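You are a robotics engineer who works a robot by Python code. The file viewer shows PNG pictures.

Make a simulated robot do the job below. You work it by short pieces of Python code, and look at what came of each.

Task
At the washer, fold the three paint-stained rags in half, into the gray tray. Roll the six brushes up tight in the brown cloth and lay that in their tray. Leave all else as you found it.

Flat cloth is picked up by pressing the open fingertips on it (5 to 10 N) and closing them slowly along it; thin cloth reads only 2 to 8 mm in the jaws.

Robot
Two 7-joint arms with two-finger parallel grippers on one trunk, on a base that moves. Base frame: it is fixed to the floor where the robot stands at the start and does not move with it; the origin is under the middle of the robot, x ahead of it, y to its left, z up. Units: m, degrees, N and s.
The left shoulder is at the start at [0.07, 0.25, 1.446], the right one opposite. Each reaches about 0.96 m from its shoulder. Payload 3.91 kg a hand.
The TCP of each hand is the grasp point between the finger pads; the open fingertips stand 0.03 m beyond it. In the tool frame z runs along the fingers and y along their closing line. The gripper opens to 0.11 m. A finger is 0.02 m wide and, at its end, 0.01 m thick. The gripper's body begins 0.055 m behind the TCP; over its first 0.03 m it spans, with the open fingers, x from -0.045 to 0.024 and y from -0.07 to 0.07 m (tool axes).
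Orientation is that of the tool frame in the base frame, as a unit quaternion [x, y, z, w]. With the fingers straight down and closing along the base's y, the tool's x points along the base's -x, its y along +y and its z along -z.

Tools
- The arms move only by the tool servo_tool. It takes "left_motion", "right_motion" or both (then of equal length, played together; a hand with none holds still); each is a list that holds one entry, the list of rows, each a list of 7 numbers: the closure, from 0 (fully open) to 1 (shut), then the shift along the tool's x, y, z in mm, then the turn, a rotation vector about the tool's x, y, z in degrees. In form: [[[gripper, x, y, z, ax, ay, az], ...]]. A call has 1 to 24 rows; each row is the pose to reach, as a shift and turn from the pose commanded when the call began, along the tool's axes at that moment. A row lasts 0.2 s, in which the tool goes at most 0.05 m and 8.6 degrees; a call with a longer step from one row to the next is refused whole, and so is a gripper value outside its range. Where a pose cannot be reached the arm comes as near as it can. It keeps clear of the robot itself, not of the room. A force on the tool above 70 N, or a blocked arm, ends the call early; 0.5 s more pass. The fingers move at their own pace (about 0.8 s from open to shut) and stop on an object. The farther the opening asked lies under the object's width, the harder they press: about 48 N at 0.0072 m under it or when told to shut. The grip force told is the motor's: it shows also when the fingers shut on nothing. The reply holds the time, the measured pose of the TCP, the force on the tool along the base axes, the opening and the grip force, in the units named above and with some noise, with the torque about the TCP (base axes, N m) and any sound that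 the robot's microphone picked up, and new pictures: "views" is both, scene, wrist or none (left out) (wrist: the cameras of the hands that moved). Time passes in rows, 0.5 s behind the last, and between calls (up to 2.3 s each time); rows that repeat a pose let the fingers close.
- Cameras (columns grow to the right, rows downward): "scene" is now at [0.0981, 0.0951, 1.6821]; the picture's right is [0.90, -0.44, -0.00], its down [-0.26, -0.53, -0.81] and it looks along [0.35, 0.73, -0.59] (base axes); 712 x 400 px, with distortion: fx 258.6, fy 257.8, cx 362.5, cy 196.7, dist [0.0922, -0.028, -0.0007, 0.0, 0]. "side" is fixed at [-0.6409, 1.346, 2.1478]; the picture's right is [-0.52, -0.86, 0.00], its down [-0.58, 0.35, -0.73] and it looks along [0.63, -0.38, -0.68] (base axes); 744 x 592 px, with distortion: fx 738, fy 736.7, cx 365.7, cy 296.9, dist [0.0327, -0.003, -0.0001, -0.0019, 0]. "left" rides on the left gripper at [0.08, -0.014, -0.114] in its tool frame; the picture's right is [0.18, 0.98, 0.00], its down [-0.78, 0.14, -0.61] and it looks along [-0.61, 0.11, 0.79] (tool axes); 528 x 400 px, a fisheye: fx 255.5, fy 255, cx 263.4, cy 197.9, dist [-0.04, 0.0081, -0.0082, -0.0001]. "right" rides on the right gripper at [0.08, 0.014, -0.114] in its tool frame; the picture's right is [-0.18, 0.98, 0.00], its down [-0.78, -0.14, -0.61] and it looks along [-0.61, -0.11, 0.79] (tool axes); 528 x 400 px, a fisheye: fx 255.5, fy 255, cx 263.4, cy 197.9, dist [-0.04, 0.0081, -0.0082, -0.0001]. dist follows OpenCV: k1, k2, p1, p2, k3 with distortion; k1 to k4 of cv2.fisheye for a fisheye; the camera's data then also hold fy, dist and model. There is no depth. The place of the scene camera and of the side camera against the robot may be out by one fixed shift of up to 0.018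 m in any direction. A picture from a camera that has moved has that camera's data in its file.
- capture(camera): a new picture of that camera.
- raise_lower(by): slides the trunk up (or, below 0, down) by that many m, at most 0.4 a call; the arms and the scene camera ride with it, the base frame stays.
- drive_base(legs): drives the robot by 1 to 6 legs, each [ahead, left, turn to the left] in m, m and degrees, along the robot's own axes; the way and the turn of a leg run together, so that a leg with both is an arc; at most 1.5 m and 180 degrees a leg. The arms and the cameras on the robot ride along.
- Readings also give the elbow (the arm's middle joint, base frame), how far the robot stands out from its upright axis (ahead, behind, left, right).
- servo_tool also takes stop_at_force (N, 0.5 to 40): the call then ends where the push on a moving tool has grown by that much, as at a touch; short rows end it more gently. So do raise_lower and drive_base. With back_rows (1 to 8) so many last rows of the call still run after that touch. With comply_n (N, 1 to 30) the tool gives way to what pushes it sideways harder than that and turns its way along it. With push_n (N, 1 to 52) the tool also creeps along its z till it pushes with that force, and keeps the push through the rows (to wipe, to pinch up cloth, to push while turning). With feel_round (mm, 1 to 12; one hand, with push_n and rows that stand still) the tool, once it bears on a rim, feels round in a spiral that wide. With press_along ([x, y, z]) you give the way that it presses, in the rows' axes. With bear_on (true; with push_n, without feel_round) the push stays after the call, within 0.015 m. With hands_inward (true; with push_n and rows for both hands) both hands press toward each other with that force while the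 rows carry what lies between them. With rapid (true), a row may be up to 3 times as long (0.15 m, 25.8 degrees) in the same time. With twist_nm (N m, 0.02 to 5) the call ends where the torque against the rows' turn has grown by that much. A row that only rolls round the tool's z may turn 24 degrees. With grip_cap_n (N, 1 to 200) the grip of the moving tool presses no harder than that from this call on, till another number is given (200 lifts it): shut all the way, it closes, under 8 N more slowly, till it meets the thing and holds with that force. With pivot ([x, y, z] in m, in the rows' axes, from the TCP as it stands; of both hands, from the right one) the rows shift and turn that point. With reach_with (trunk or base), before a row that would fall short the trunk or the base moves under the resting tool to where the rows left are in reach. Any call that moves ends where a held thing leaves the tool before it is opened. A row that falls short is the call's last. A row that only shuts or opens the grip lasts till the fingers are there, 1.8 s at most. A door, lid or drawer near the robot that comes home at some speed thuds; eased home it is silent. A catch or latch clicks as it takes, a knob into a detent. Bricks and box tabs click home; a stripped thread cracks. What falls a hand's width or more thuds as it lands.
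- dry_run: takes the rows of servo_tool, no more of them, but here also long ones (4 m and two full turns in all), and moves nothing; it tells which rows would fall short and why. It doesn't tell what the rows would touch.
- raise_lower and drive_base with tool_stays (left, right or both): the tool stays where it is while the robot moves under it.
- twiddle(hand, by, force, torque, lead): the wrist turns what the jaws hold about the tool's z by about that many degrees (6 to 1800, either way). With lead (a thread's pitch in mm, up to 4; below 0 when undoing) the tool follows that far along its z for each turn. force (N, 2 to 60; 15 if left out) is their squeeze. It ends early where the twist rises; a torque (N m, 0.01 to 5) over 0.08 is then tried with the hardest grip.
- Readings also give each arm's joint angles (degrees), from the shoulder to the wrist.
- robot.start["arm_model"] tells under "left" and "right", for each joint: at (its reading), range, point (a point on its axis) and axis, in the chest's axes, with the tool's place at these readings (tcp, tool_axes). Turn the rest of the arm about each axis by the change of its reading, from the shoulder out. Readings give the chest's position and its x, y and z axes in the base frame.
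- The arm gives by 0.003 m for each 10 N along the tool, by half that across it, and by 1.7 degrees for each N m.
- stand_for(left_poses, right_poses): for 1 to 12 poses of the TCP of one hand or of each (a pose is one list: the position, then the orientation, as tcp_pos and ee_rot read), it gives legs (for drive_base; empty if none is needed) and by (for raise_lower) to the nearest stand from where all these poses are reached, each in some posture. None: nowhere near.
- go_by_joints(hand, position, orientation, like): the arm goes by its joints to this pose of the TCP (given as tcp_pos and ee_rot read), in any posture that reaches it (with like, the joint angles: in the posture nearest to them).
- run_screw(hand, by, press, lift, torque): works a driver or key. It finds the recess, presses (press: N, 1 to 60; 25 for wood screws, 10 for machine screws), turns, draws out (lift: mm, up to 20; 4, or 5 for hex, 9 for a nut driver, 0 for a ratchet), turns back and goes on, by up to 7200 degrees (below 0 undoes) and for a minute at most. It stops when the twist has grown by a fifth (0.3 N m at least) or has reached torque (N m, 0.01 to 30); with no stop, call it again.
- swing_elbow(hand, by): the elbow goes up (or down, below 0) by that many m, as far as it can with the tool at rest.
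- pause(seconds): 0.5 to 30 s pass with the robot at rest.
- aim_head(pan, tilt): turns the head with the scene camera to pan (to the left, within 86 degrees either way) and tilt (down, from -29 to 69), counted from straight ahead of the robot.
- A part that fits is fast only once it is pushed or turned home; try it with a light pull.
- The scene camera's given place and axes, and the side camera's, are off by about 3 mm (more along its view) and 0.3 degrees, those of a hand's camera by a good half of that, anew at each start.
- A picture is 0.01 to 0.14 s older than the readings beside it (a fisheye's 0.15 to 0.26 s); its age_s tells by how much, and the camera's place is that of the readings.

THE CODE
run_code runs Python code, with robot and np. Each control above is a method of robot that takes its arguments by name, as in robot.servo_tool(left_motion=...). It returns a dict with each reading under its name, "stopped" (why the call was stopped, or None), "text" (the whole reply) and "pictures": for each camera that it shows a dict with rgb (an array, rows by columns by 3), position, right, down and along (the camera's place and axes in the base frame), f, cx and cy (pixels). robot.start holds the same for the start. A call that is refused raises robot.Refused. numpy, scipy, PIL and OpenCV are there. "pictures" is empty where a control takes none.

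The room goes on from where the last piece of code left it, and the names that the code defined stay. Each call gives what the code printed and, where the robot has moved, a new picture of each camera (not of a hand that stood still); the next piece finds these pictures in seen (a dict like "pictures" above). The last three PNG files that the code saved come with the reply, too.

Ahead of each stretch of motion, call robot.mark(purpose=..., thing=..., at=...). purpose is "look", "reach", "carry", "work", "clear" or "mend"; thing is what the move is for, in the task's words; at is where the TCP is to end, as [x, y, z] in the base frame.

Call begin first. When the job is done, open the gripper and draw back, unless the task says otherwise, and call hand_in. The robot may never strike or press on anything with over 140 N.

Request:
begin()

```text
The code runs in /workdir/runs/start0.
time_s: 0.0
left_tcp_pos: [0.3513, 0.4616, 1.3496]
left_ee_rot: [0.001, 1.0, 0.004, 0.001]
left_wrist_force: [0.0, 0.0, 0.0]
left_wrist_torque: [0.0, 0.0, 0.0]
left_grip_width: 0.1099
left_grip_force: 0.1
left_joint angles: [25.9, 114.1, -21.7, 130.5, 109.8, -80.9, 29.0]
left_elbow: [0.019, 0.6181, 1.594]
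right_tcp_pos: [0.3482, 0.0299, 1.4212]
right_ee_rot: [0.003, 1.0, -0.004, -0.001]
right_wrist_force: [0.0, 0.0, 0.0]
right_wrist_torque: [0.0, 0.0, 0.0]
right_grip_width: 0.1099
right_grip_force: 0.1
right_joint angles: [152.3, 7.4, -118.0, 119.1, -33.3, 58.3, -102.2]
right_elbow: [0.264, -0.2841, 1.7942]
trunk travel left (down, up): [-0.881, 0.059]
robot x, y, heading: [-0.0, 0.0008, 0.1]
stands out: [0.4, 0.29, 0.71, 0.36]
chest position: [0.003, 0.0025, 1.4453]
chest axes: [[1.0, 0.0, -0.0021], [0.0, 1.0, -0.0018], [0.0021, 0.0018, 1.0]]
head pan, tilt: [64.2, 35.7]
at 0 s; pictures: scene, right, left, side
```

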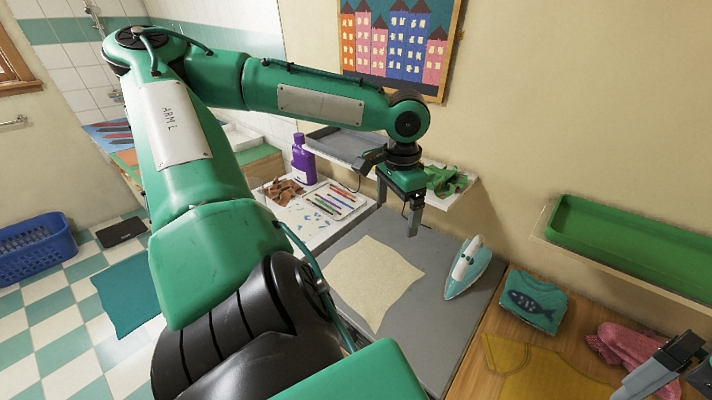

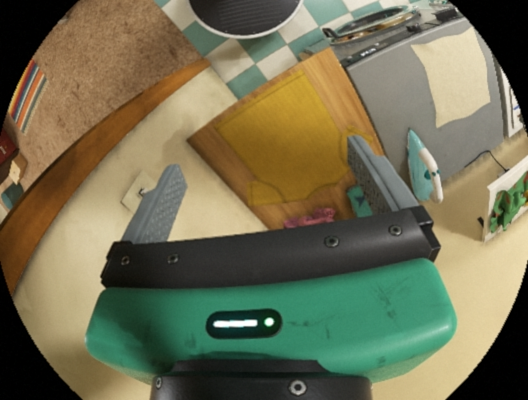

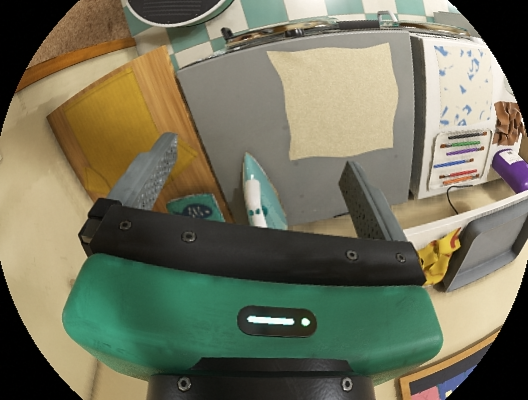

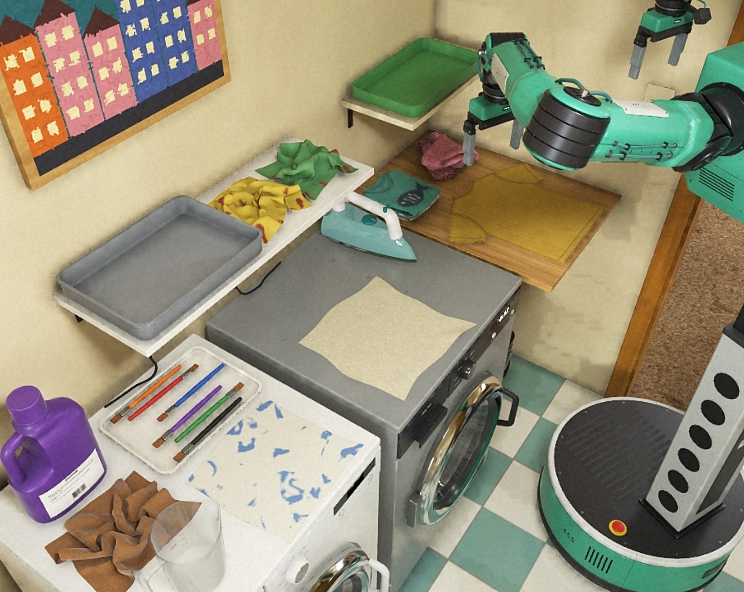

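```python
import os
from PIL import Image
print(os.getcwd())
print([k for k in robot.start.keys()])
for k,v in robot.start['pictures'].items():
    print(k, {a:(b if a!='rgb' else b.shape) for a,b in v.items()})
print(robot.start['arm_model'])
im=Image.fromarray(robot.start['pictures']['side']['rgb'])
im.crop((0,300,400,592)).resize((1400,1022),Image.LANCZOS).save('a.png')
im.crop((30,100,530,420)).resize((1500,960),Image.LANCZOS).save('b.png')
im=Image.fromarray(robot.start['pictures']['scene']['rgb'])
im.resize((1424,800),Image.LANCZOS).save('c.png')
```

```text
/workdir/runs/start0
['stopped', 'text', 'time_s', 'left_tcp_pos', 'left_ee_rot', 'left_wrist_force', 'left_wrist_torque', 'left_grip_width', 'left_grip_force', 'left_joint angles', 'left_elbow', 'right_tcp_pos', 'right_ee_rot', 'right_wrist_force', 'right_wrist_torque', 'right_grip_width', 'right_grip_force', 'right_joint angles', 'right_elbow', 'trunk travel left (down, up)', 'robot x, y, heading', 'stands out', 'chest position', 'chest axes', 'head pan, tilt', 'pictures', 'arm_model']
scene {'position': array([0.0981, 0.0951, 1.6821]), 'right': array([ 0.9001, -0.4356, -0.0011]), 'down': array([-0.256 , -0.5268, -0.8105]), 'along': array([ 0.3525,  0.7299, -0.5857]), 'f': 258.6, 'cx': 362.5, 'cy': 196.7, 'fy': 257.8, 'dist': array([ 0.0922, -0.028 , -0.0007,  0.    ,  0.    ]), 'model': 'radial', 'age_s': 0.024, 'rgb': (400, 712, 3)}
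right {'position': array([0.2695, 0.0458, 1.5338]), 'right': array([ 0.1838,  0.9829, -0.0067]), 'down': array([ 0.7759, -0.1409,  0.615 ]), 'along': array([ 0.6035, -0.1183, -0.7886]), 'f': 255.5, 'cx': 263.4, 'cy': 197.9, 'fy': 255.0, 'dist': array([-0.04  ,  0.0081, -0.0082, -0.0001]), 'model': 'fisheye', 'age_s': 0.158, 'rgb': (400, 528, 3)}
left {'position': array([0.2701, 0.4453, 1.4632]), 'right': array([-0.1776,  0.9841,  0.0095]), 'down': array([0.7746, 0.1339, 0.6181]), 'along': array([ 0.607 ,  0.1172, -0.7861]), 'f': 255.5, 'cx': 263.4, 'cy': 197.9, 'fy': 255.0, 'dist': array([-0.04  ,  0.0081, -0.0082, -0.0001]), 'model': 'fisheye', 'age_s': 0.209, 'rgb': (400, 528, 3)}
side {'position': array([-0.6409,  1.346 ,  2.1478]), 'right': array([-0.5175, -0.8557,  0.    ]), 'down': array([-0.5839,  0.3531, -0.731 ]), 'along': array([ 0.6255, -0.3783, -0.6824]), 'f': 738.0, 'cx': 365.7, 'cy': 296.9, 'fy': 736.7, 'dist': array([ 0.0327, -0.003 , -0.0001, -0.0019,  0.    ]), 'model': 'radial', 'age_s': 0.046, 'rgb': (592, 744, 3)}
{'left': {'at': [25.88, 114.05, -21.73, 130.5, 109.82, -80.86, 29.02], 'range': [[-66.0, 170.0], [-23.0, 147.0], [-147.0, 147.0], [2.0, 144.0], [-164.0, 164.0], [-115.0, 115.0], [-172.0, 172.0]], 'point': [[0.0669, 0.1718, 0.0008], [0.0669, 0.2474, 0.0009], [0.0455, 0.3569, 0.0451], [0.0151, 0.6154, 0.1502], [0.1274, 0.5746, 0.1382], [0.3447, 0.4543, 0.0979], [0.345, 0.455, 0.0429]], 'axis': [[0.0, -1.0, -0.0018], [0.8988, -0.0008, 0.4384], [0.1787, -0.9125, -0.3679], [0.0392, 0.3803, -0.924], [-0.8636, 0.4781, 0.1601], [-0.4862, -0.8738, -0.0132], [-0.0053, -0.0122, 0.9999]], 'slides': [False, False, False, False, False, False, False], 'tcp': [0.3457, 0.4567, -0.0921], 'tool_axes': [[-1.0, 0.0013, -0.0053], [0.0012, 0.9999, 0.0122], [0.0053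, 0.0122, -0.9999]]}, 'right': {'at': [152.26, 7.4, -118.03, 119.08, -33.28, 58.34, -102.21], 'range': [[-66.0, 170.0], [-23.0, 147.0], [-147.0, 147.0], [2.0, 144.0], [-164.0, 164.0], [-115.0, 115.0], [-172.0, 172.0]], 'point': [[0.0669, -0.177, 0.0002], [0.0669, -0.2526, 0.0], [0.1221, -0.2683, 0.1054], [0.2602, -0.2872, 0.3491], [0.2949, -0.1829, 0.3008], [0.3418, 0.0256, 0.168], [0.3419, 0.0253, 0.113]], 'axis': [[0.0, -1.0, -0.0018], [0.886, 0.0008, -0.4636], [0.4598, -0.1303, 0.8784], [-0.7541, 0.4651, 0.4637], [0.1864, 0.8286, -0.528], [-0.976, 0.2178, -0.0028], [0.0019, -0.0042, -1.0]], 'slides': [False, False, False, False, False, False, False], 'tcp': [0.3422, 0.0247, -0.022], 'tool_axes': [[-1.0, 0.0064, -0.002], [0.0065, 1.0, -0.0042], [0.0019, -0.0042, -1.0]]}}
at 0 s; pictures: a.png, b.png, c.png
```

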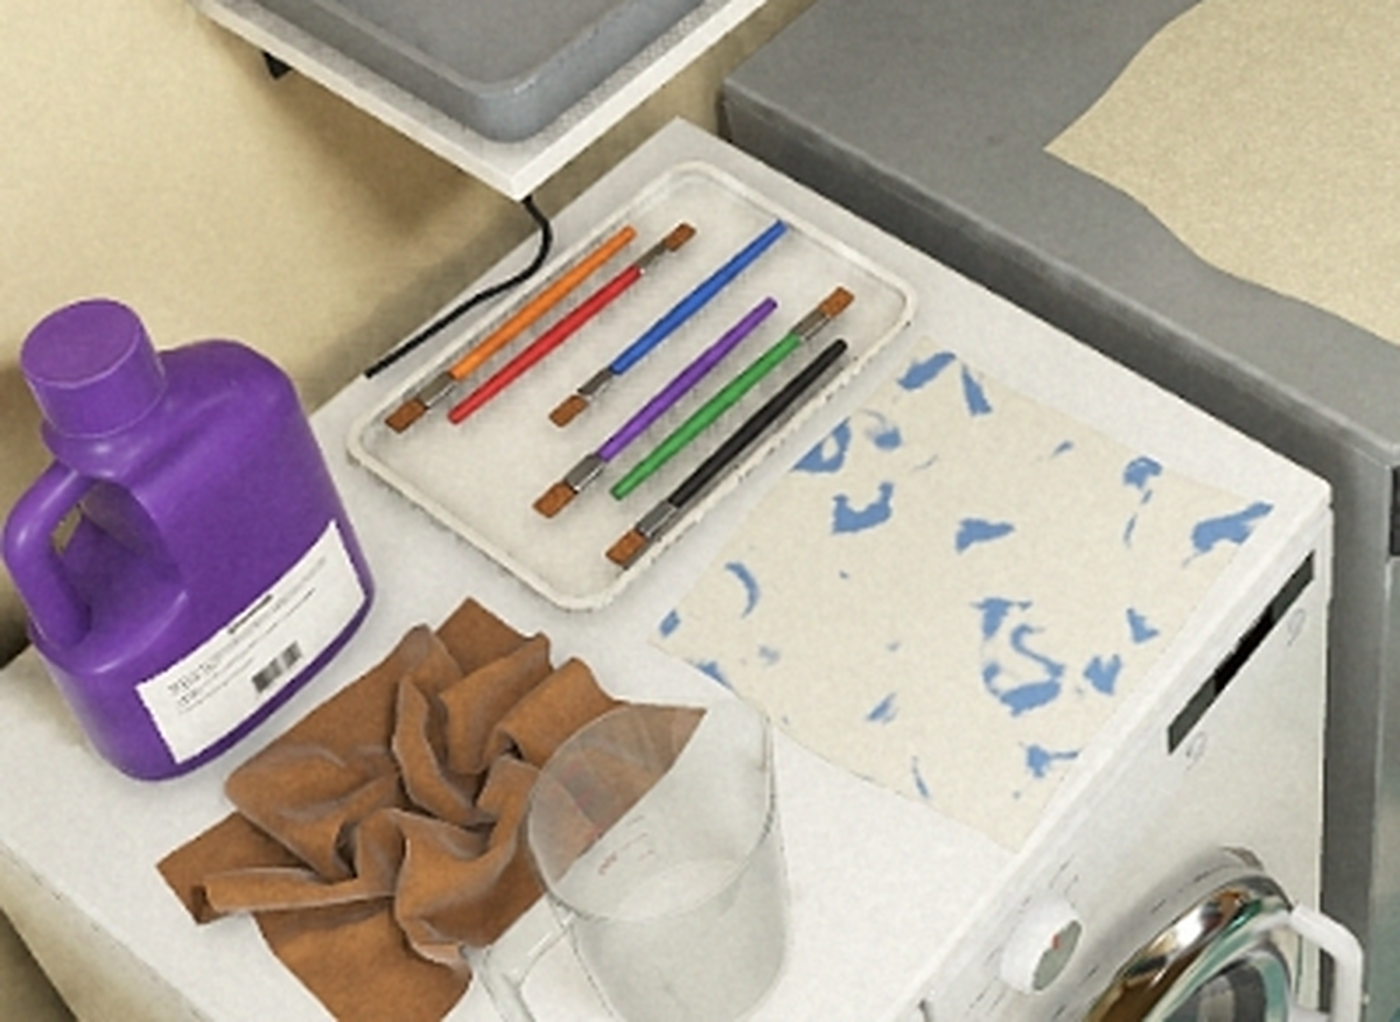

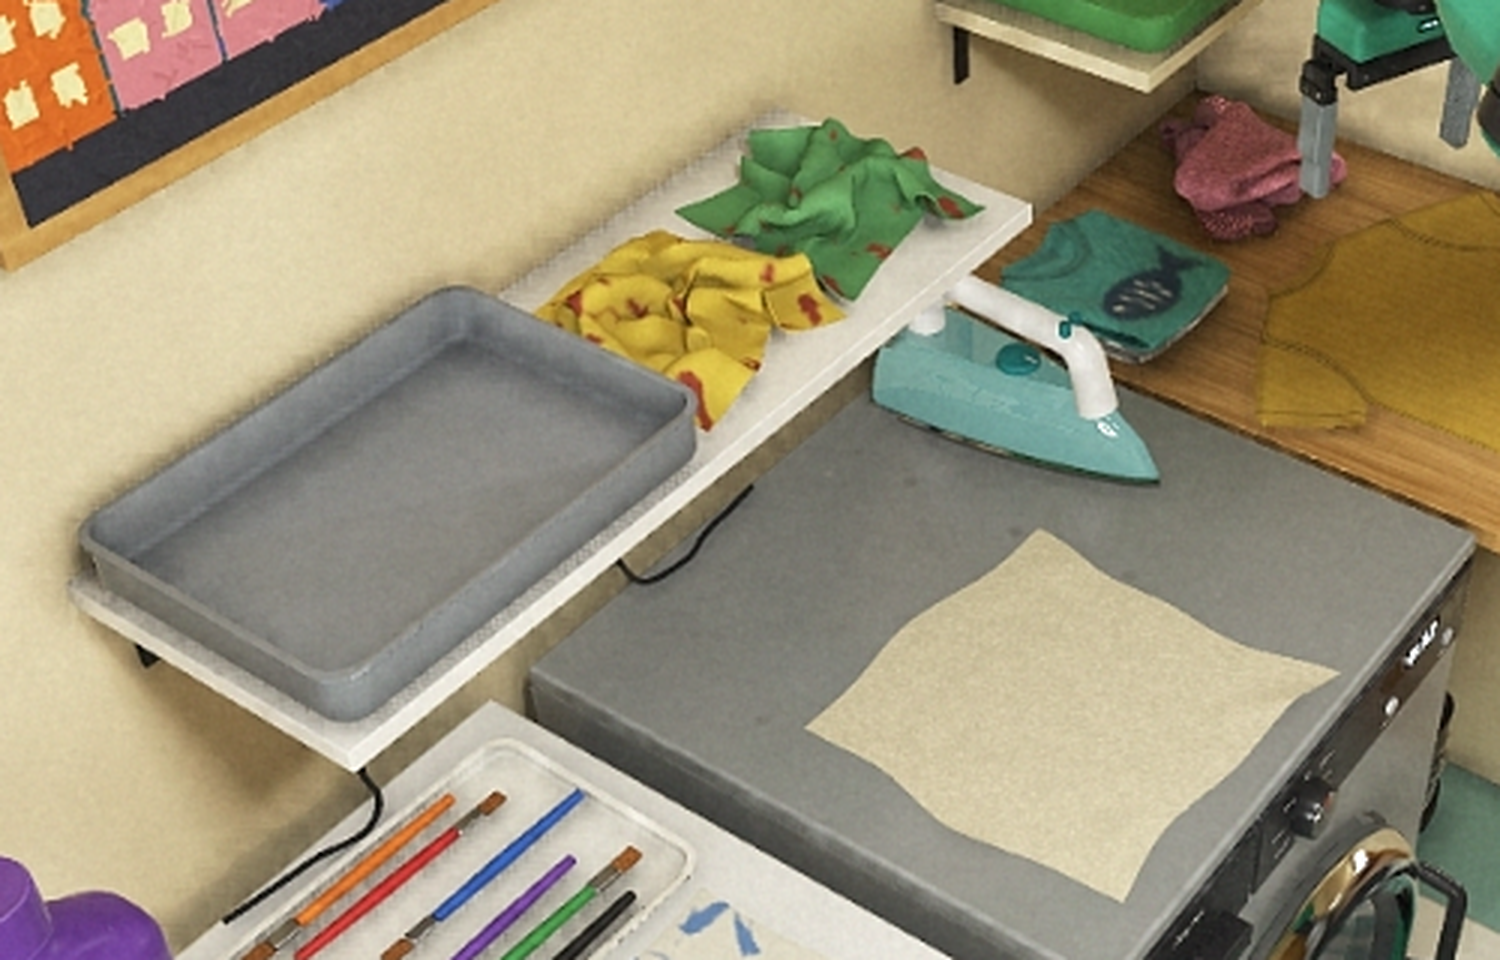

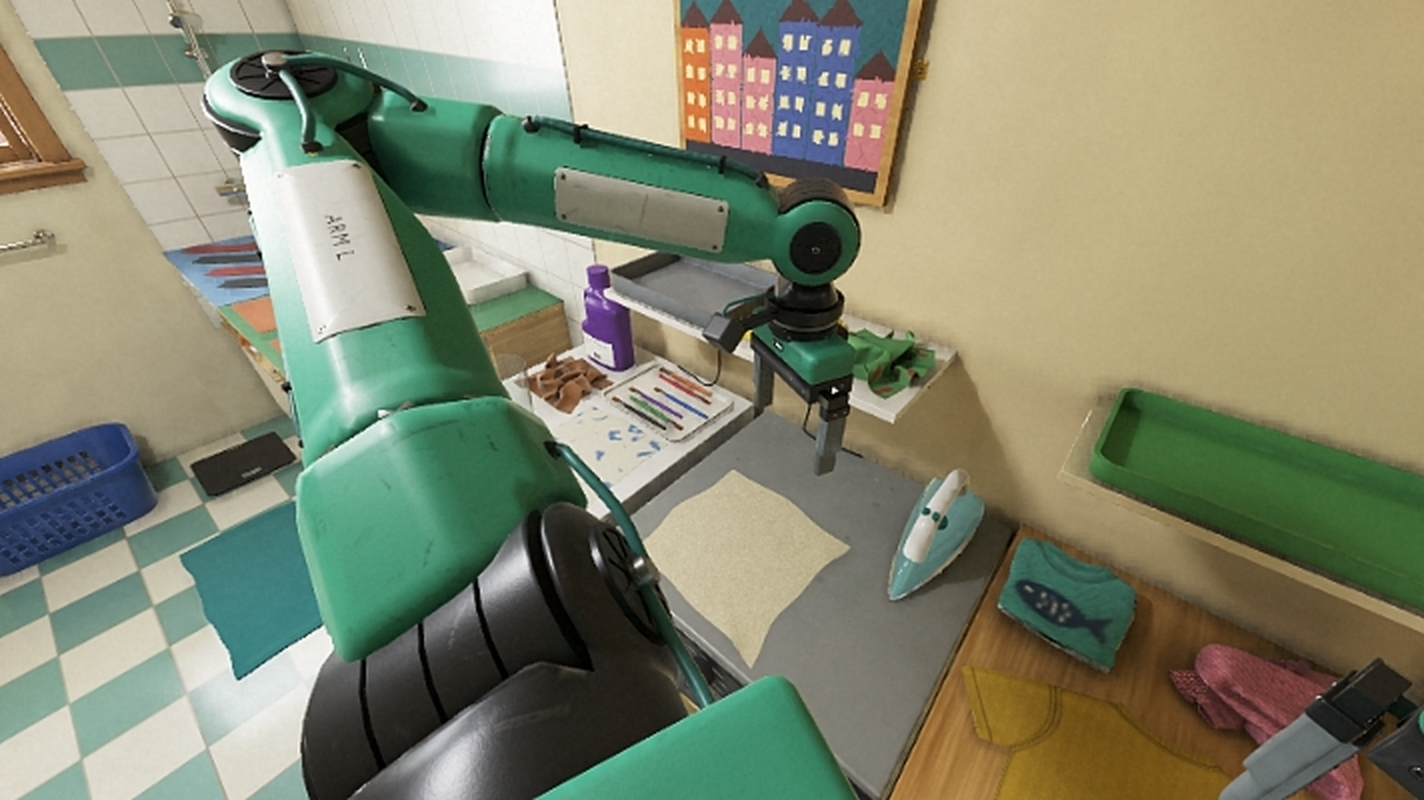

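```python
import cv2
from scipy.spatial.transform import Rotation as Rot
from PIL import ImageDraw
def Kof(c): return np.array([[c['f'],0,c['cx']],[0,c.get('fy',c['f']),c['cy']],[0,0,1.]])
def Rof(c): return np.array([c['right'],c['down'],c['along']],float)
def rays(c,uv):
    uv=np.array(uv,float).reshape(-1,1,2)
    if c['model']=='fisheye': n=cv2.fisheye.undistortPoints(uv,Kof(c),np.array(c['dist'],float))
    else: n=cv2.undistortPointsIter(uv,Kof(c),np.array(c['dist'],float),None,None,(3,50,1e-9))
    n=n.reshape(-1,2); d=np.c_[n,np.ones(len(n))]@Rof(c)
    return d/np.linalg.norm(d,axis=1)[:,None]
def proj(c,P):
    P=np.array(P,float).reshape(-1,3); q=(P-c['position'])@Rof(c).T
    if c['model']=='fisheye':
        r=np.hypot(q[:,0],q[:,1])+1e-12; th=np.arctan2(r,q[:,2]); k=c['dist']
        td=th*(1+k[0]*th**2+k[1]*th**4+k[2]*th**6+k[3]*th**8)
        return np.c_[c['f']*td*q[:,0]/r+c['cx'],c['fy']*td*q[:,1]/r+c['cy']]
    x=q[:,0]/q[:,2];y=q[:,1]/q[:,2];r2=x*x+y*y;k1,k2,p1,p2,k3=c['dist']
    s=1+k1*r2+k2*r2**2+k3*r2**3
    return np.c_[c['f']*(x*s+2*p1*x*y+p2*(r2+2*x*x))+c['cx'],c['fy']*(y*s+p1*(r2+2*y*y)+2*p2*x*y)+c['cy']]
def onz(c,uv,z):
    d=rays(c,uv); t=(z-c['position'][2])/d[:,2]
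    return np.array(c['position'])+d*t[:,None]
def tri(obs):
    A=np.zeros((3,3));b=np.zeros(3);L=[]
    for c,uv in obs:
        d=rays(c,uv)[0];M=np.eye(3)-np.outer(d,d);A+=M;b+=M@c['position'];L.append((M,c['position']))
    p=np.linalg.solve(A,b)
    return p,[round(float(np.linalg.norm(M@(p-o))),4) for M,o in L]
def ortho(c,z,xr,yr,res=0.001,grid=0.05,name=None):
    # picture: up = +x, left = +y
    xs=np.arange(xr[1],xr[0],-res); ys=np.arange(yr[1],yr[0],-res)
    X,Y=np.meshgrid(xs,ys,indexing='ij')
    uv=proj(c,np.c_[X.ravel(),Y.ravel(),np.full(X.size,z)]).astype(np.float32)
    im=cv2.remap(np.ascontiguousarray(c['rgb']),uv[:,0].reshape(X.shape),uv[:,1].reshape(X.shape),cv2.INTER_CUBIC)
    I=Image.fromarray(im)
    if grid:
        D=ImageDraw.Draw(I,'RGBA')
        for x in np.arange(np.ceil(xr[0]/grid)*grid,xr[1],grid):
            r=(xr[1]-x)/res; D.line([(0,r),(I.width,r)],fill=(255,0,255,70)); D.text((2,r-11),'%.2f'%x,fill=(255,0,0,255))
        for y in np.arange(np.ceil(yr[0]/grid)*grid,yr[1],grid):
            r=(yr[1]-y)/res; D.line([(r,0),(r,I.height)],fill=(255,0,255,70)); D.text((r+2,2),'%.2f'%y,fill=(255,0,0,255))
    if name: I.save(name)
    return I
def crop(c,box,s,name=None):
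    I=Image.fromarray(c['rgb']).crop(box); I=I.resize((int(I.width*s),int(I.height*s)),Image.LANCZOS)
    if name: I.save(name)
    return I
np.set_printoptions(precision=4,suppress=True,linewidth=160)
S0=robot.start['pictures']; sd,sc,lf,rt=S0['side'],S0['scene'],S0['left'],S0['right']
print('cream corners')
print(tri([(sd,(376.3,276)),(sc,(424.5,273.5)),(lf,(290,159))]))
print(tri([(sd,(298.5,342.3)),(sc,(366.5,234.5)),(lf,(394,148))]))
print(tri([(sd,(476,324)),(sc,(376,334)),(lf,(267,51))]))
print(tri([(sd,(404.5,400)),(lf,(389,43))]))
print('shelf corners')
print(tri([(sd,(373.5,168)),(sc,(447,207))]))
print(tri([(sd,(148,350.5)),(sc,(302,145))]))
print('white machine back right', tri([(sd,(193.5,333.5)),(sc,(377,201.5))]))
crop(lf,(250,0,528,330),4,'a.png')
crop(sc,(240,110,490,300),6,'b.png')
```

```text
cream corners
(array([0.588 , 0.5722, 0.8636]), [0.0033, 0.0078, 0.0092])
(array([0.4824, 0.857 , 0.8666]), [0.0027, 0.0102, 0.0123])
(array([0.3154, 0.4565, 0.8594]), [0.0055, 0.0072, 0.0115])
(array([0.2051, 0.7412, 0.872 ]), [0.0066, 0.0066])
shelf corners
(array([0.6192, 0.5611, 1.177 ]), [0.0023, 0.0023])
(array([0.3305, 1.2119, 1.1758]), [0.0002, 0.0002])
white machine back right (array([0.6481, 1.0548, 0.8542]), [0.0011, 0.0011])
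at 0 s; pictures: a.png, b.png
```

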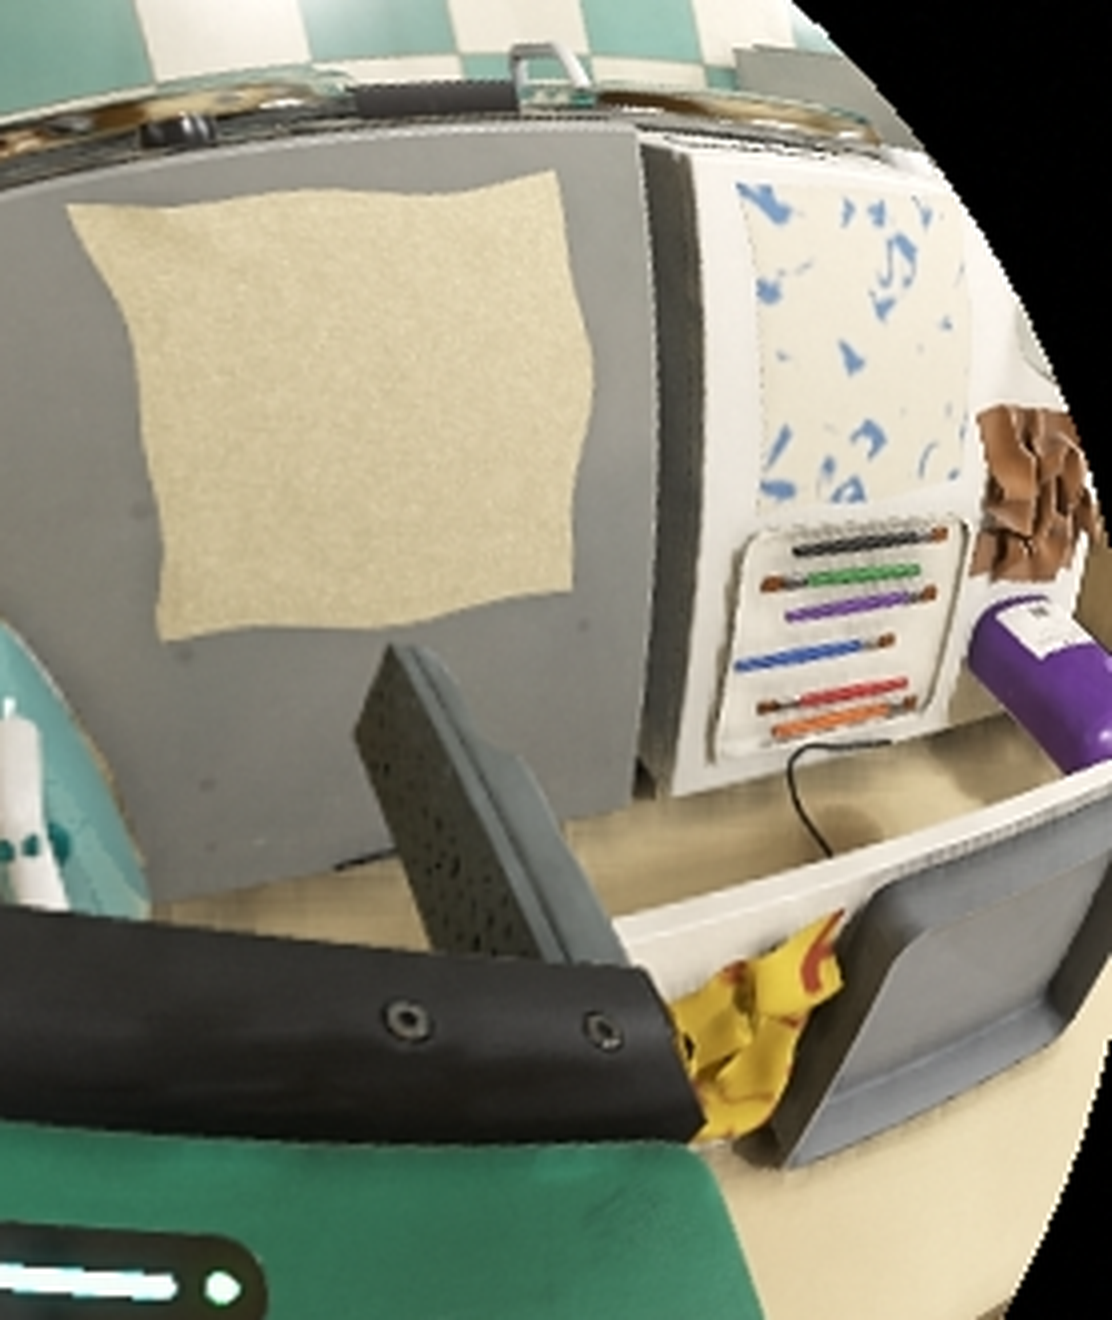

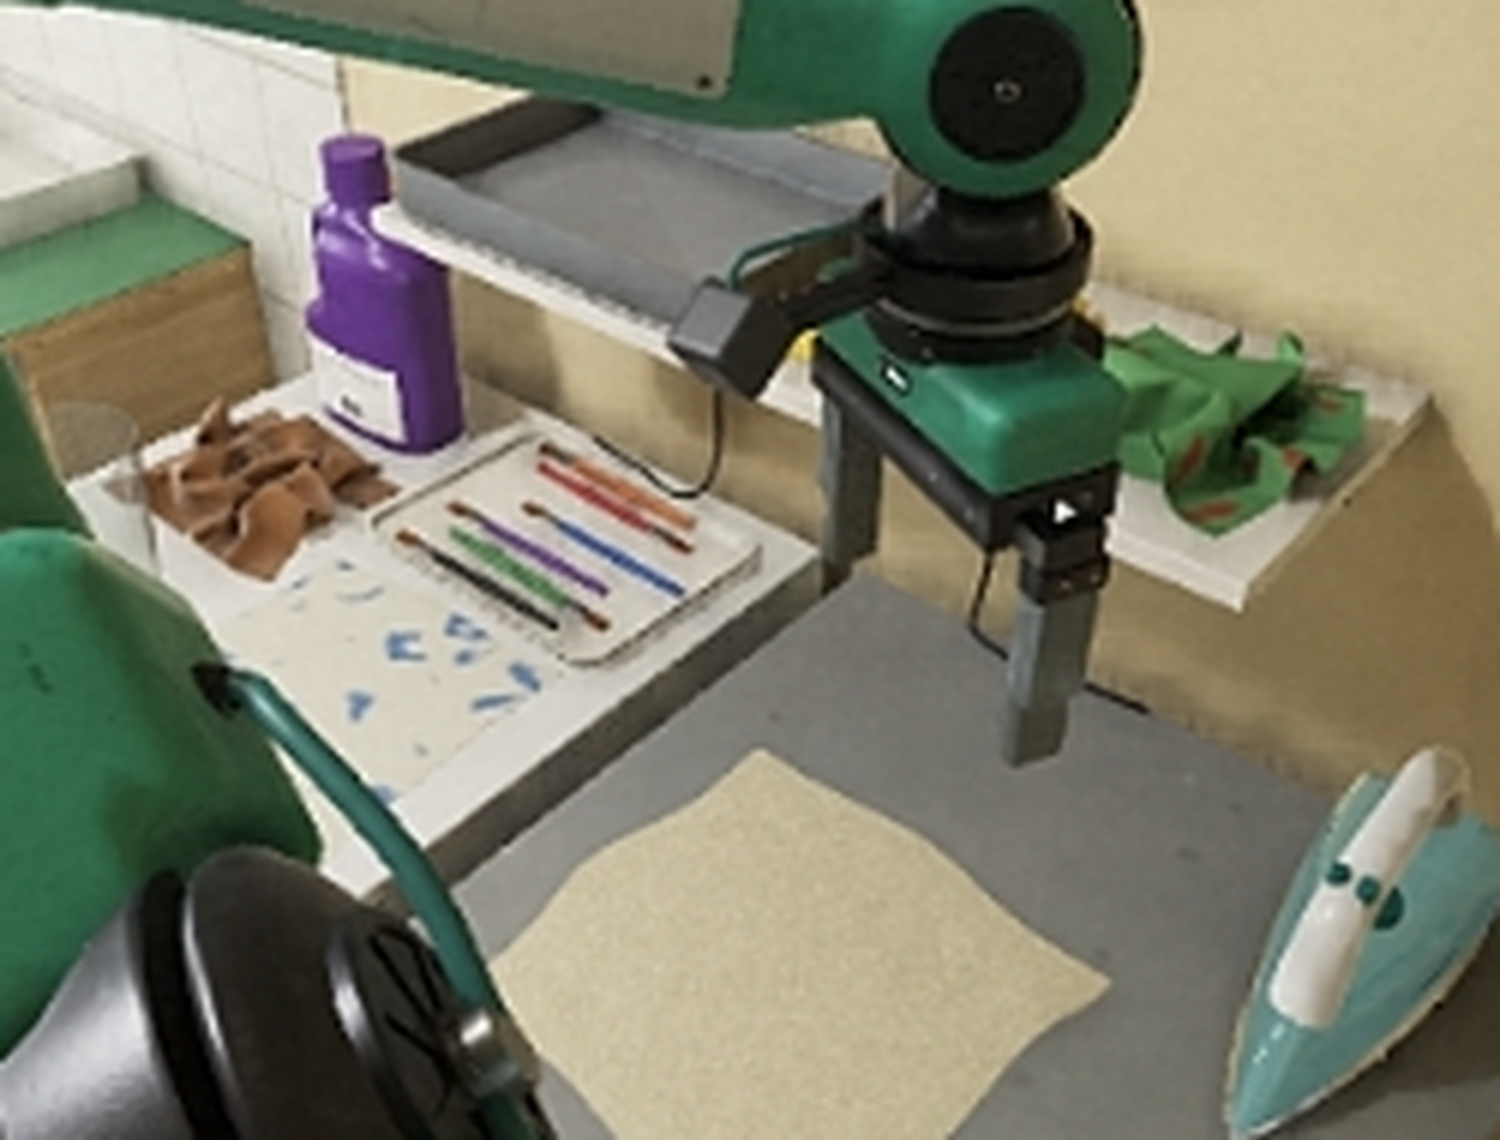

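```python
ortho(sd,0.855,(-0.2,1.0),(0.1,1.7),res=0.0012,grid=0.1,name='a.png')
ortho(sd,1.177,(0.1,0.95),(0.4,1.45),res=0.001,grid=0.1,name='b.png')
ortho(sd,0.0,(-0.5,0.8),(-0.5,1.5),res=0.002,grid=0.1,name='c.png')
for n,uv in dict(gFL=(398,433),gFR=(522,279),gBL=(206,323),wFR=(380,438),wBR=(193.5,333.5),wF2=(255,591)).items(): print(n,onz(sd,uv,0.855))
```

```text
gFL [[0.1422 0.7914 0.855 ]]
gFR [[0.3902 0.2411 0.855 ]]
gBL [[0.667  1.0153 0.855 ]]
wFR [[0.1511 0.8313 0.855 ]]
wBR [[0.6489 1.055  0.855 ]]
wF2 [[-0.015   1.1985  0.855 ]]
at 0 s; pictures: a.png, b.png, c.png
```

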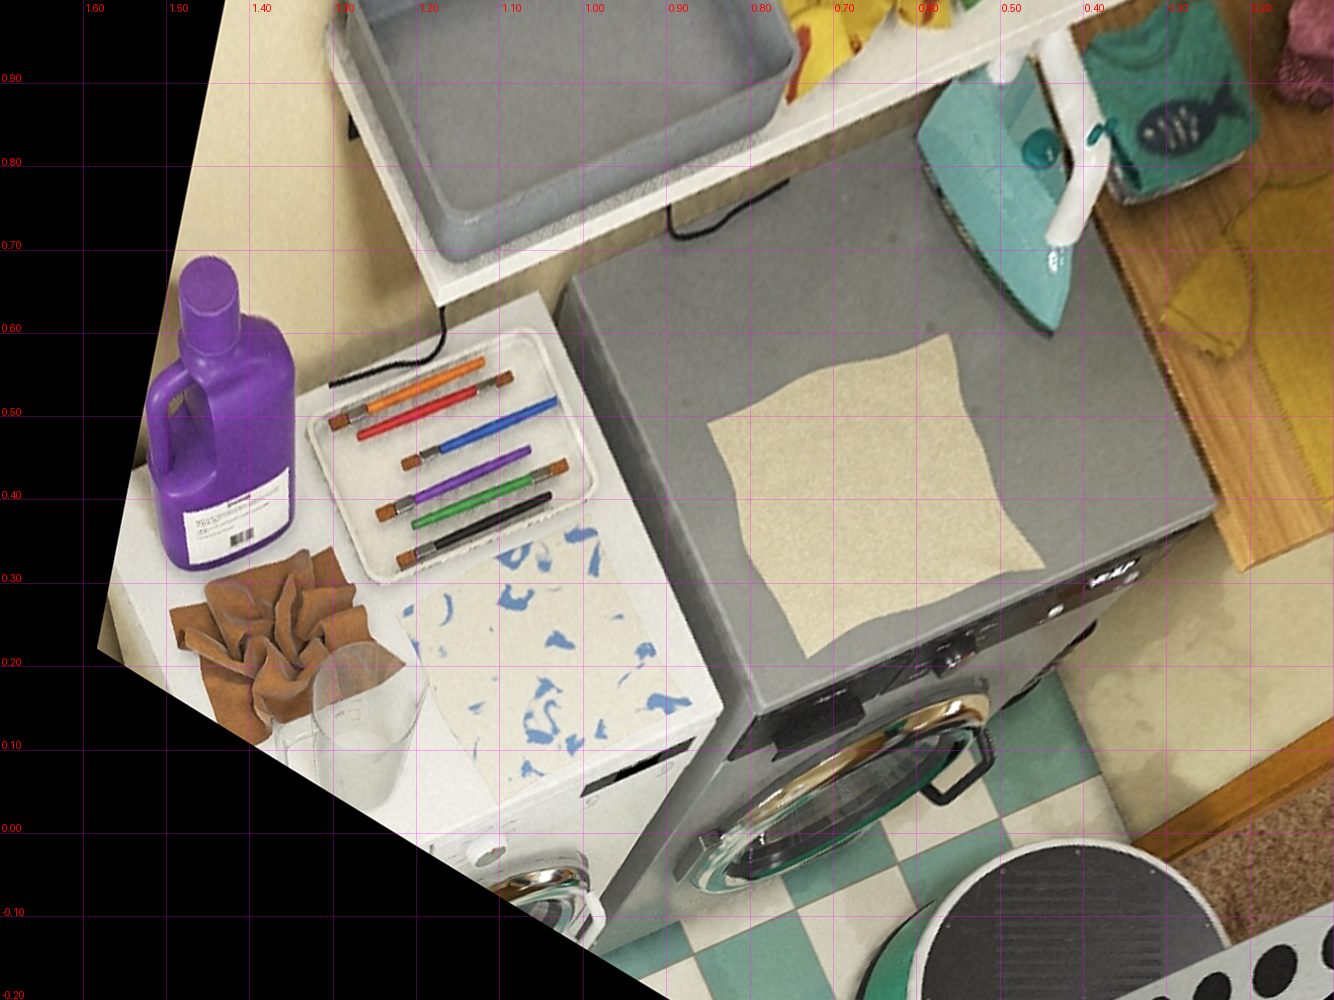

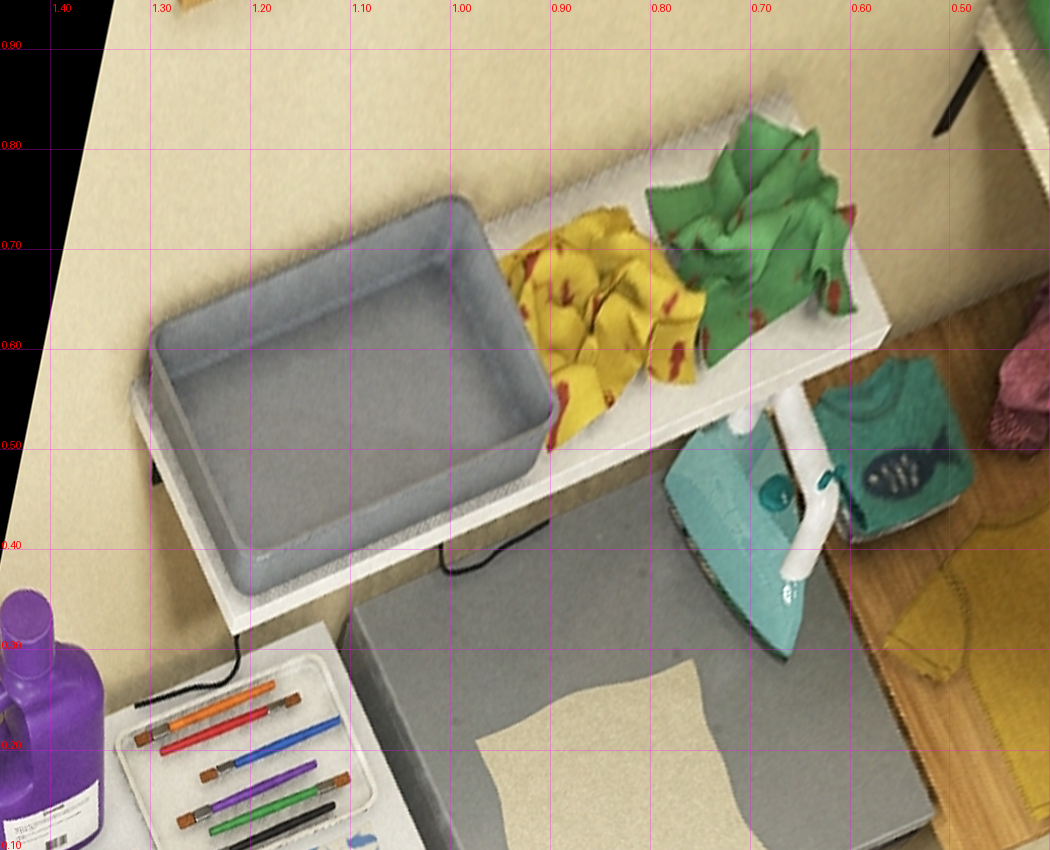

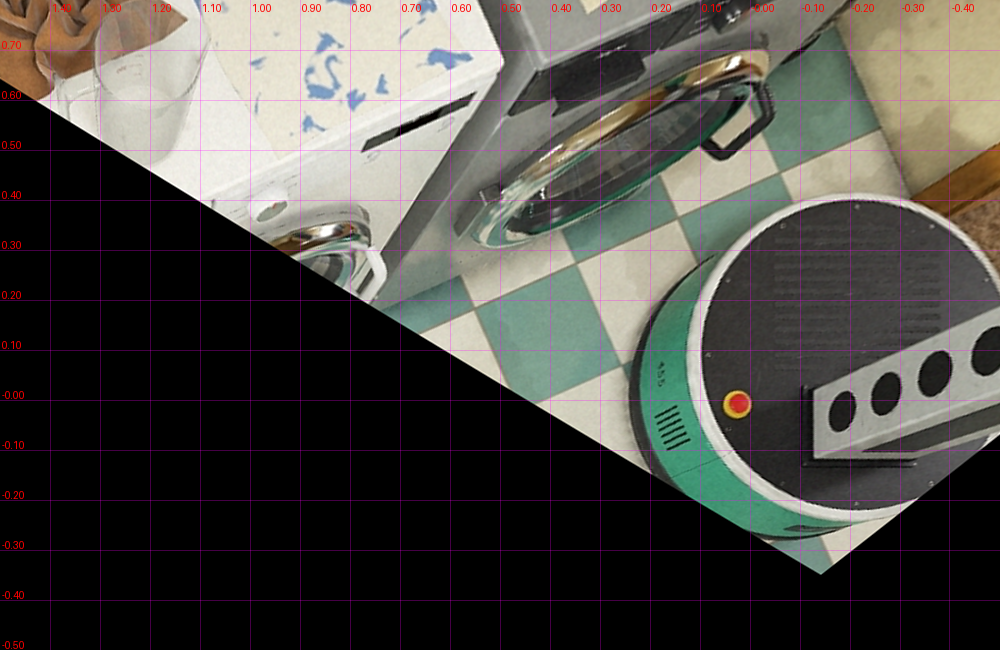

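```python
TH=np.radians(24.1); O=np.array([0.151,0.831,0.]); RW=Rot.from_euler('z',TH); RWm=RW.as_matrix()
def W2B(p): return np.array(p,float)@RWm.T+O
def B2W(p): return (np.array(p,float)-O)@RWm
def camW(c):
    d=dict(c); d['position']=B2W(c['position'])
    for k in ('right','down','along'): d[k]=np.array(c[k])@RWm
    return d
sdW,scW=camW(sd),camW(sc)
print('mat',onz(scW,[(120,338),(91,278),(147,250),(161,312)],0.0))
print('basket',onz(scW,[(78,255),(0,286)],0.0),'scale',onz(scW,[(106,248),(148,228)],0.0))
print('robot',B2W([0,0,0]))
ortho(sdW,0.855,(-0.1,0.65),(-0.35,0.7),res=0.0008,grid=0.05,name='a.png')
ortho(sdW,1.18,(0.25,0.65),(-0.5,0.35),res=0.0007,grid=0.05,name='b.png')
AM=robot.start['arm_model']
def fk(hand,q,chest_p,chest_ax):
    m=AM[hand]; pts=[np.array(p,float) for p in m['point']]+[np.array(m['tcp'],float)]
    ax=[np.array(a,float)/np.linalg.norm(a) for a in m['axis']]; T=np.array(m['tool_axes'],float)
    for i in range(7):
        R=Rot.from_rotvec(ax[i]*np.radians(q[i]-m['at'][i])).as_matrix()
        for j in range(i+1,8): pts[j]=pts[i]+R@(pts[j]-pts[i])
        for j in range(i+1,7): ax[j]=R@ax[j]
        T=T@R.T
    C=np.array(chest_ax,float)
    return np.array(pts)@C+chest_p, (T@C).T
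r=robot.start
print(fk('left',r['left_joint angles'],r['chest position'],r['chest axes']))
print([a for a in dir(robot) if not a.startswith('_')])
```

```text
mat [[-0.6481  1.0315 -0.    ]
 [-0.6494  1.7241  0.    ]
 [-0.3043  1.7341  0.    ]
 [-0.4359  1.0302  0.    ]]
basket [[-0.6579  2.0856  0.    ]
 [-1.0742  2.1292  0.    ]] scale [[-0.5012  2.0129  0.    ]
 [-0.2057  2.036   0.    ]]
robot [-0.4772 -0.6969  0.    ]
(array([[0.0699, 0.1743, 1.4457],
       [0.0699, 0.2499, 1.4456],
       [0.0485, 0.3594, 1.4897],
       [0.0182, 0.618 , 1.5946],
       [0.1305, 0.5772, 1.5825],
       [0.3478, 0.4569, 1.5421],
       [0.348 , 0.4576, 1.4871],
       [0.3485, 0.4593, 1.3521]]), array([[-1.    ,  0.0014,  0.0036],
       [ 0.0015,  0.9999,  0.0119],
       [-0.0036,  0.0119, -0.9999]]))
['Refused', 'start']
at 0 s; pictures: a.png, b.png
```

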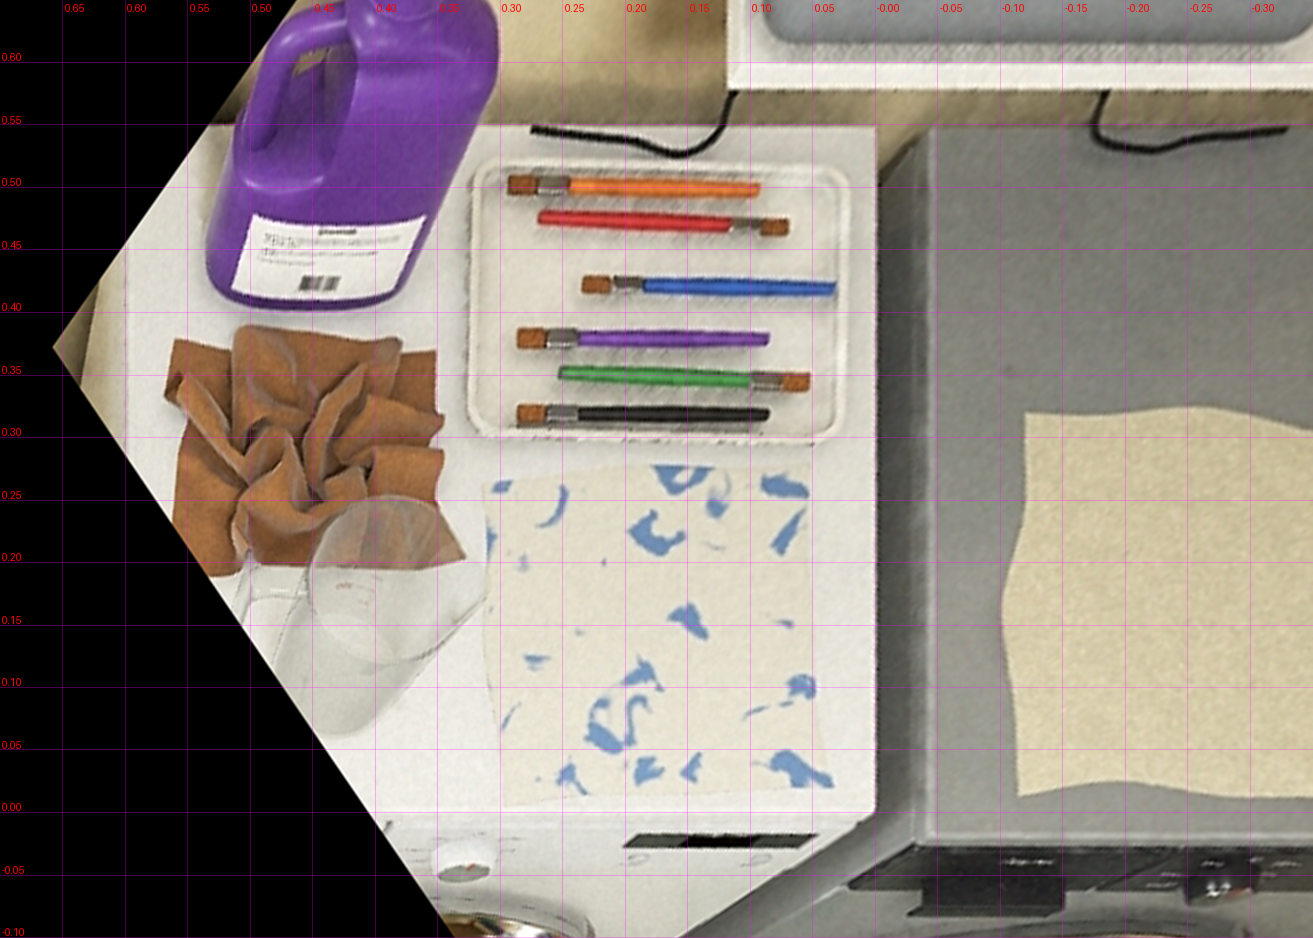

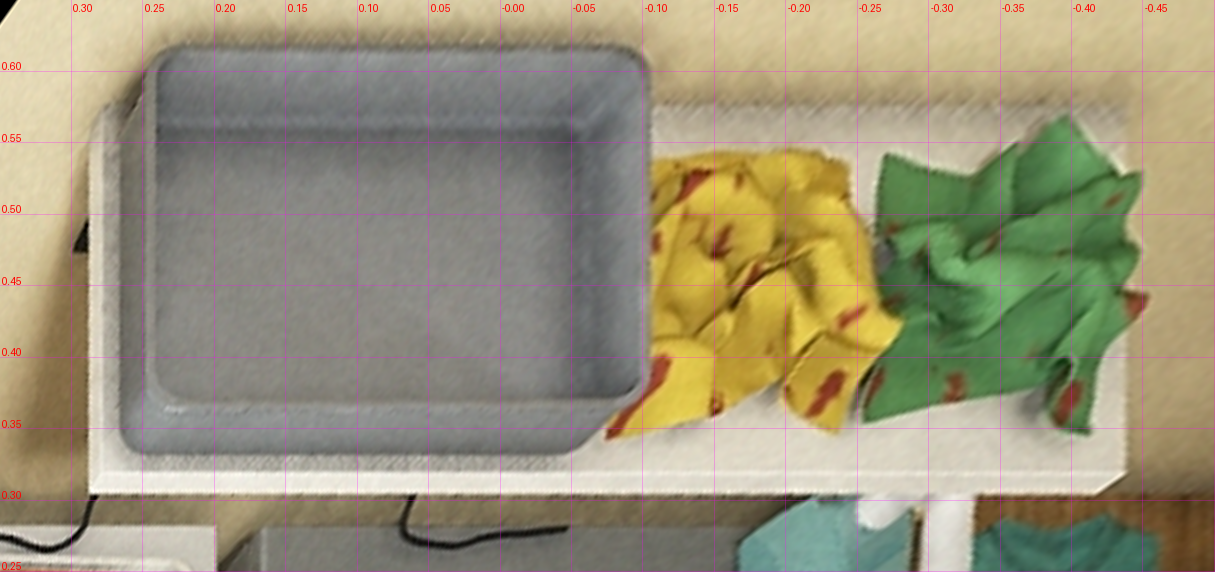

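```python
LAST=dict(robot.start)
def pose_xyh(): 
    x,y,h=LAST['robot x, y, heading']; return B2W([x,y,0])[:2], h-24.1
def leg_to(uv,hW=0.0):
    x,y,h=LAST['robot x, y, heading']
    tgt=W2B([uv[0],uv[1],0])[:2]; d=Rot.from_euler('z',-h,degrees=True).as_matrix()[:2,:2]@(tgt-np.array([x,y]))
    dth=hW+24.1-h; t=np.radians(dth)
    if abs(t)>1e-3:
        M=np.array([[np.sin(t),-(1-np.cos(t))],[1-np.cos(t),np.sin(t)]])/t; d=np.linalg.solve(M,d)
    return [float(d[0]),float(d[1]),float(dth)]
def upd(r):
    global LAST
    LAST={**LAST,**r}; return r
leg=leg_to((-0.40,0.15)); print(leg)
robot.mark(purpose='reach',thing='white paint-stained rag',at=W2B([-0.05,0.6,1.35]).tolist())
r=upd(robot.drive_base(legs=[leg])); print(r['text'])
r=upd(robot.aim_head(pan=0,tilt=48)); print(r['text'])
print(pose_xyh())
```

```text
[-0.10151573123900069, 0.849860264935959, 24.0]
time_s: 5.5
left_tcp_pos: [-0.1375, 1.3784, 1.3495]
left_ee_rot: [-0.204, 0.979, 0.003, -0.001]
left_wrist_force: [-0.1, 0.1, -0.3]
left_wrist_torque: [0.0, -0.02, 0.0]
left_grip_width: 0.1099
left_grip_force: 0.0
left_joint angles: [26.0, 114.1, -21.9, 130.5, 109.9, -80.8, 28.9]
left_elbow: [-0.505, 1.3881, 1.5939]
right_tcp_pos: [0.0322, 0.9817, 1.4216]
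right_ee_rot: [-0.201, 0.98, -0.006, -0.001]
right_wrist_force: [0.0, 0.4, -0.1]
right_wrist_torque: [-0.06, 0.01, 0.0]
right_grip_width: 0.1099
right_grip_force: 0.0
right_joint angles: [152.3, 7.3, -117.9, 119.0, -33.2, 58.5, -102.2]
right_elbow: [0.0812, 0.6601, 1.7939]
trunk travel left (down, up): [-0.881, 0.059]
robot x, y, heading: [-0.2722, 0.8167, 23.8]
stands out: [0.4, 0.29, 0.71, 0.36]
chest position: [-0.2729, 0.8184, 1.4451]
chest axes: [[0.9165, 0.4001, -0.002], [-0.4001, 0.9165, -0.0023], [0.0009, 0.0029, 1.0]]
head pan, tilt: [64.2, 35.7]
time_s: 7.3
left_tcp_pos: [-0.1368, 1.3775, 1.3495]
left_ee_rot: [-0.204, 0.979, 0.003, -0.001]
left_wrist_force: [-0.2, 0.2, -0.3]
left_wrist_torque: [-0.03, -0.03, 0.0]
left_grip_width: 0.1099
left_grip_force: 0.0
left_joint angles: [26.0, 114.1, -21.8, 130.5, 109.9, -80.8, 29.0]
left_elbow: [-0.505, 1.3881, 1.5939]
right_tcp_pos: [0.0327, 0.9808, 1.4216]
right_ee_rot: [-0.201, 0.98, -0.005, -0.001]
right_wrist_force: [0.0, 0.1, -0.2]
right_wrist_torque: [-0.02, 0.0, 0.0]
right_grip_width: 0.1099
right_grip_force: 0.2
right_joint angles: [152.3, 7.4, -118.0, 119.0, -33.2, 58.5, -102.2]
right_elbow: [0.0812, 0.6601, 1.7939]
trunk travel left (down, up): [-0.881, 0.059]
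robot x, y, heading: [-0.2722, 0.8167, 23.8]
stands out: [0.4, 0.29, 0.71, 0.36]
chest position: [-0.2722, 0.8177, 1.4451]
chest axes: [[0.9165, 0.4001, -0.0021], [-0.4001, 0.9165, -0.0018], [0.0013, 0.0025, 1.0]]
head pan, tilt: [0.0, 48.0]
(array([-0.3922,  0.1598]), -0.3000000000000007)
at 7 s; pictures: scene, right, left, side
```

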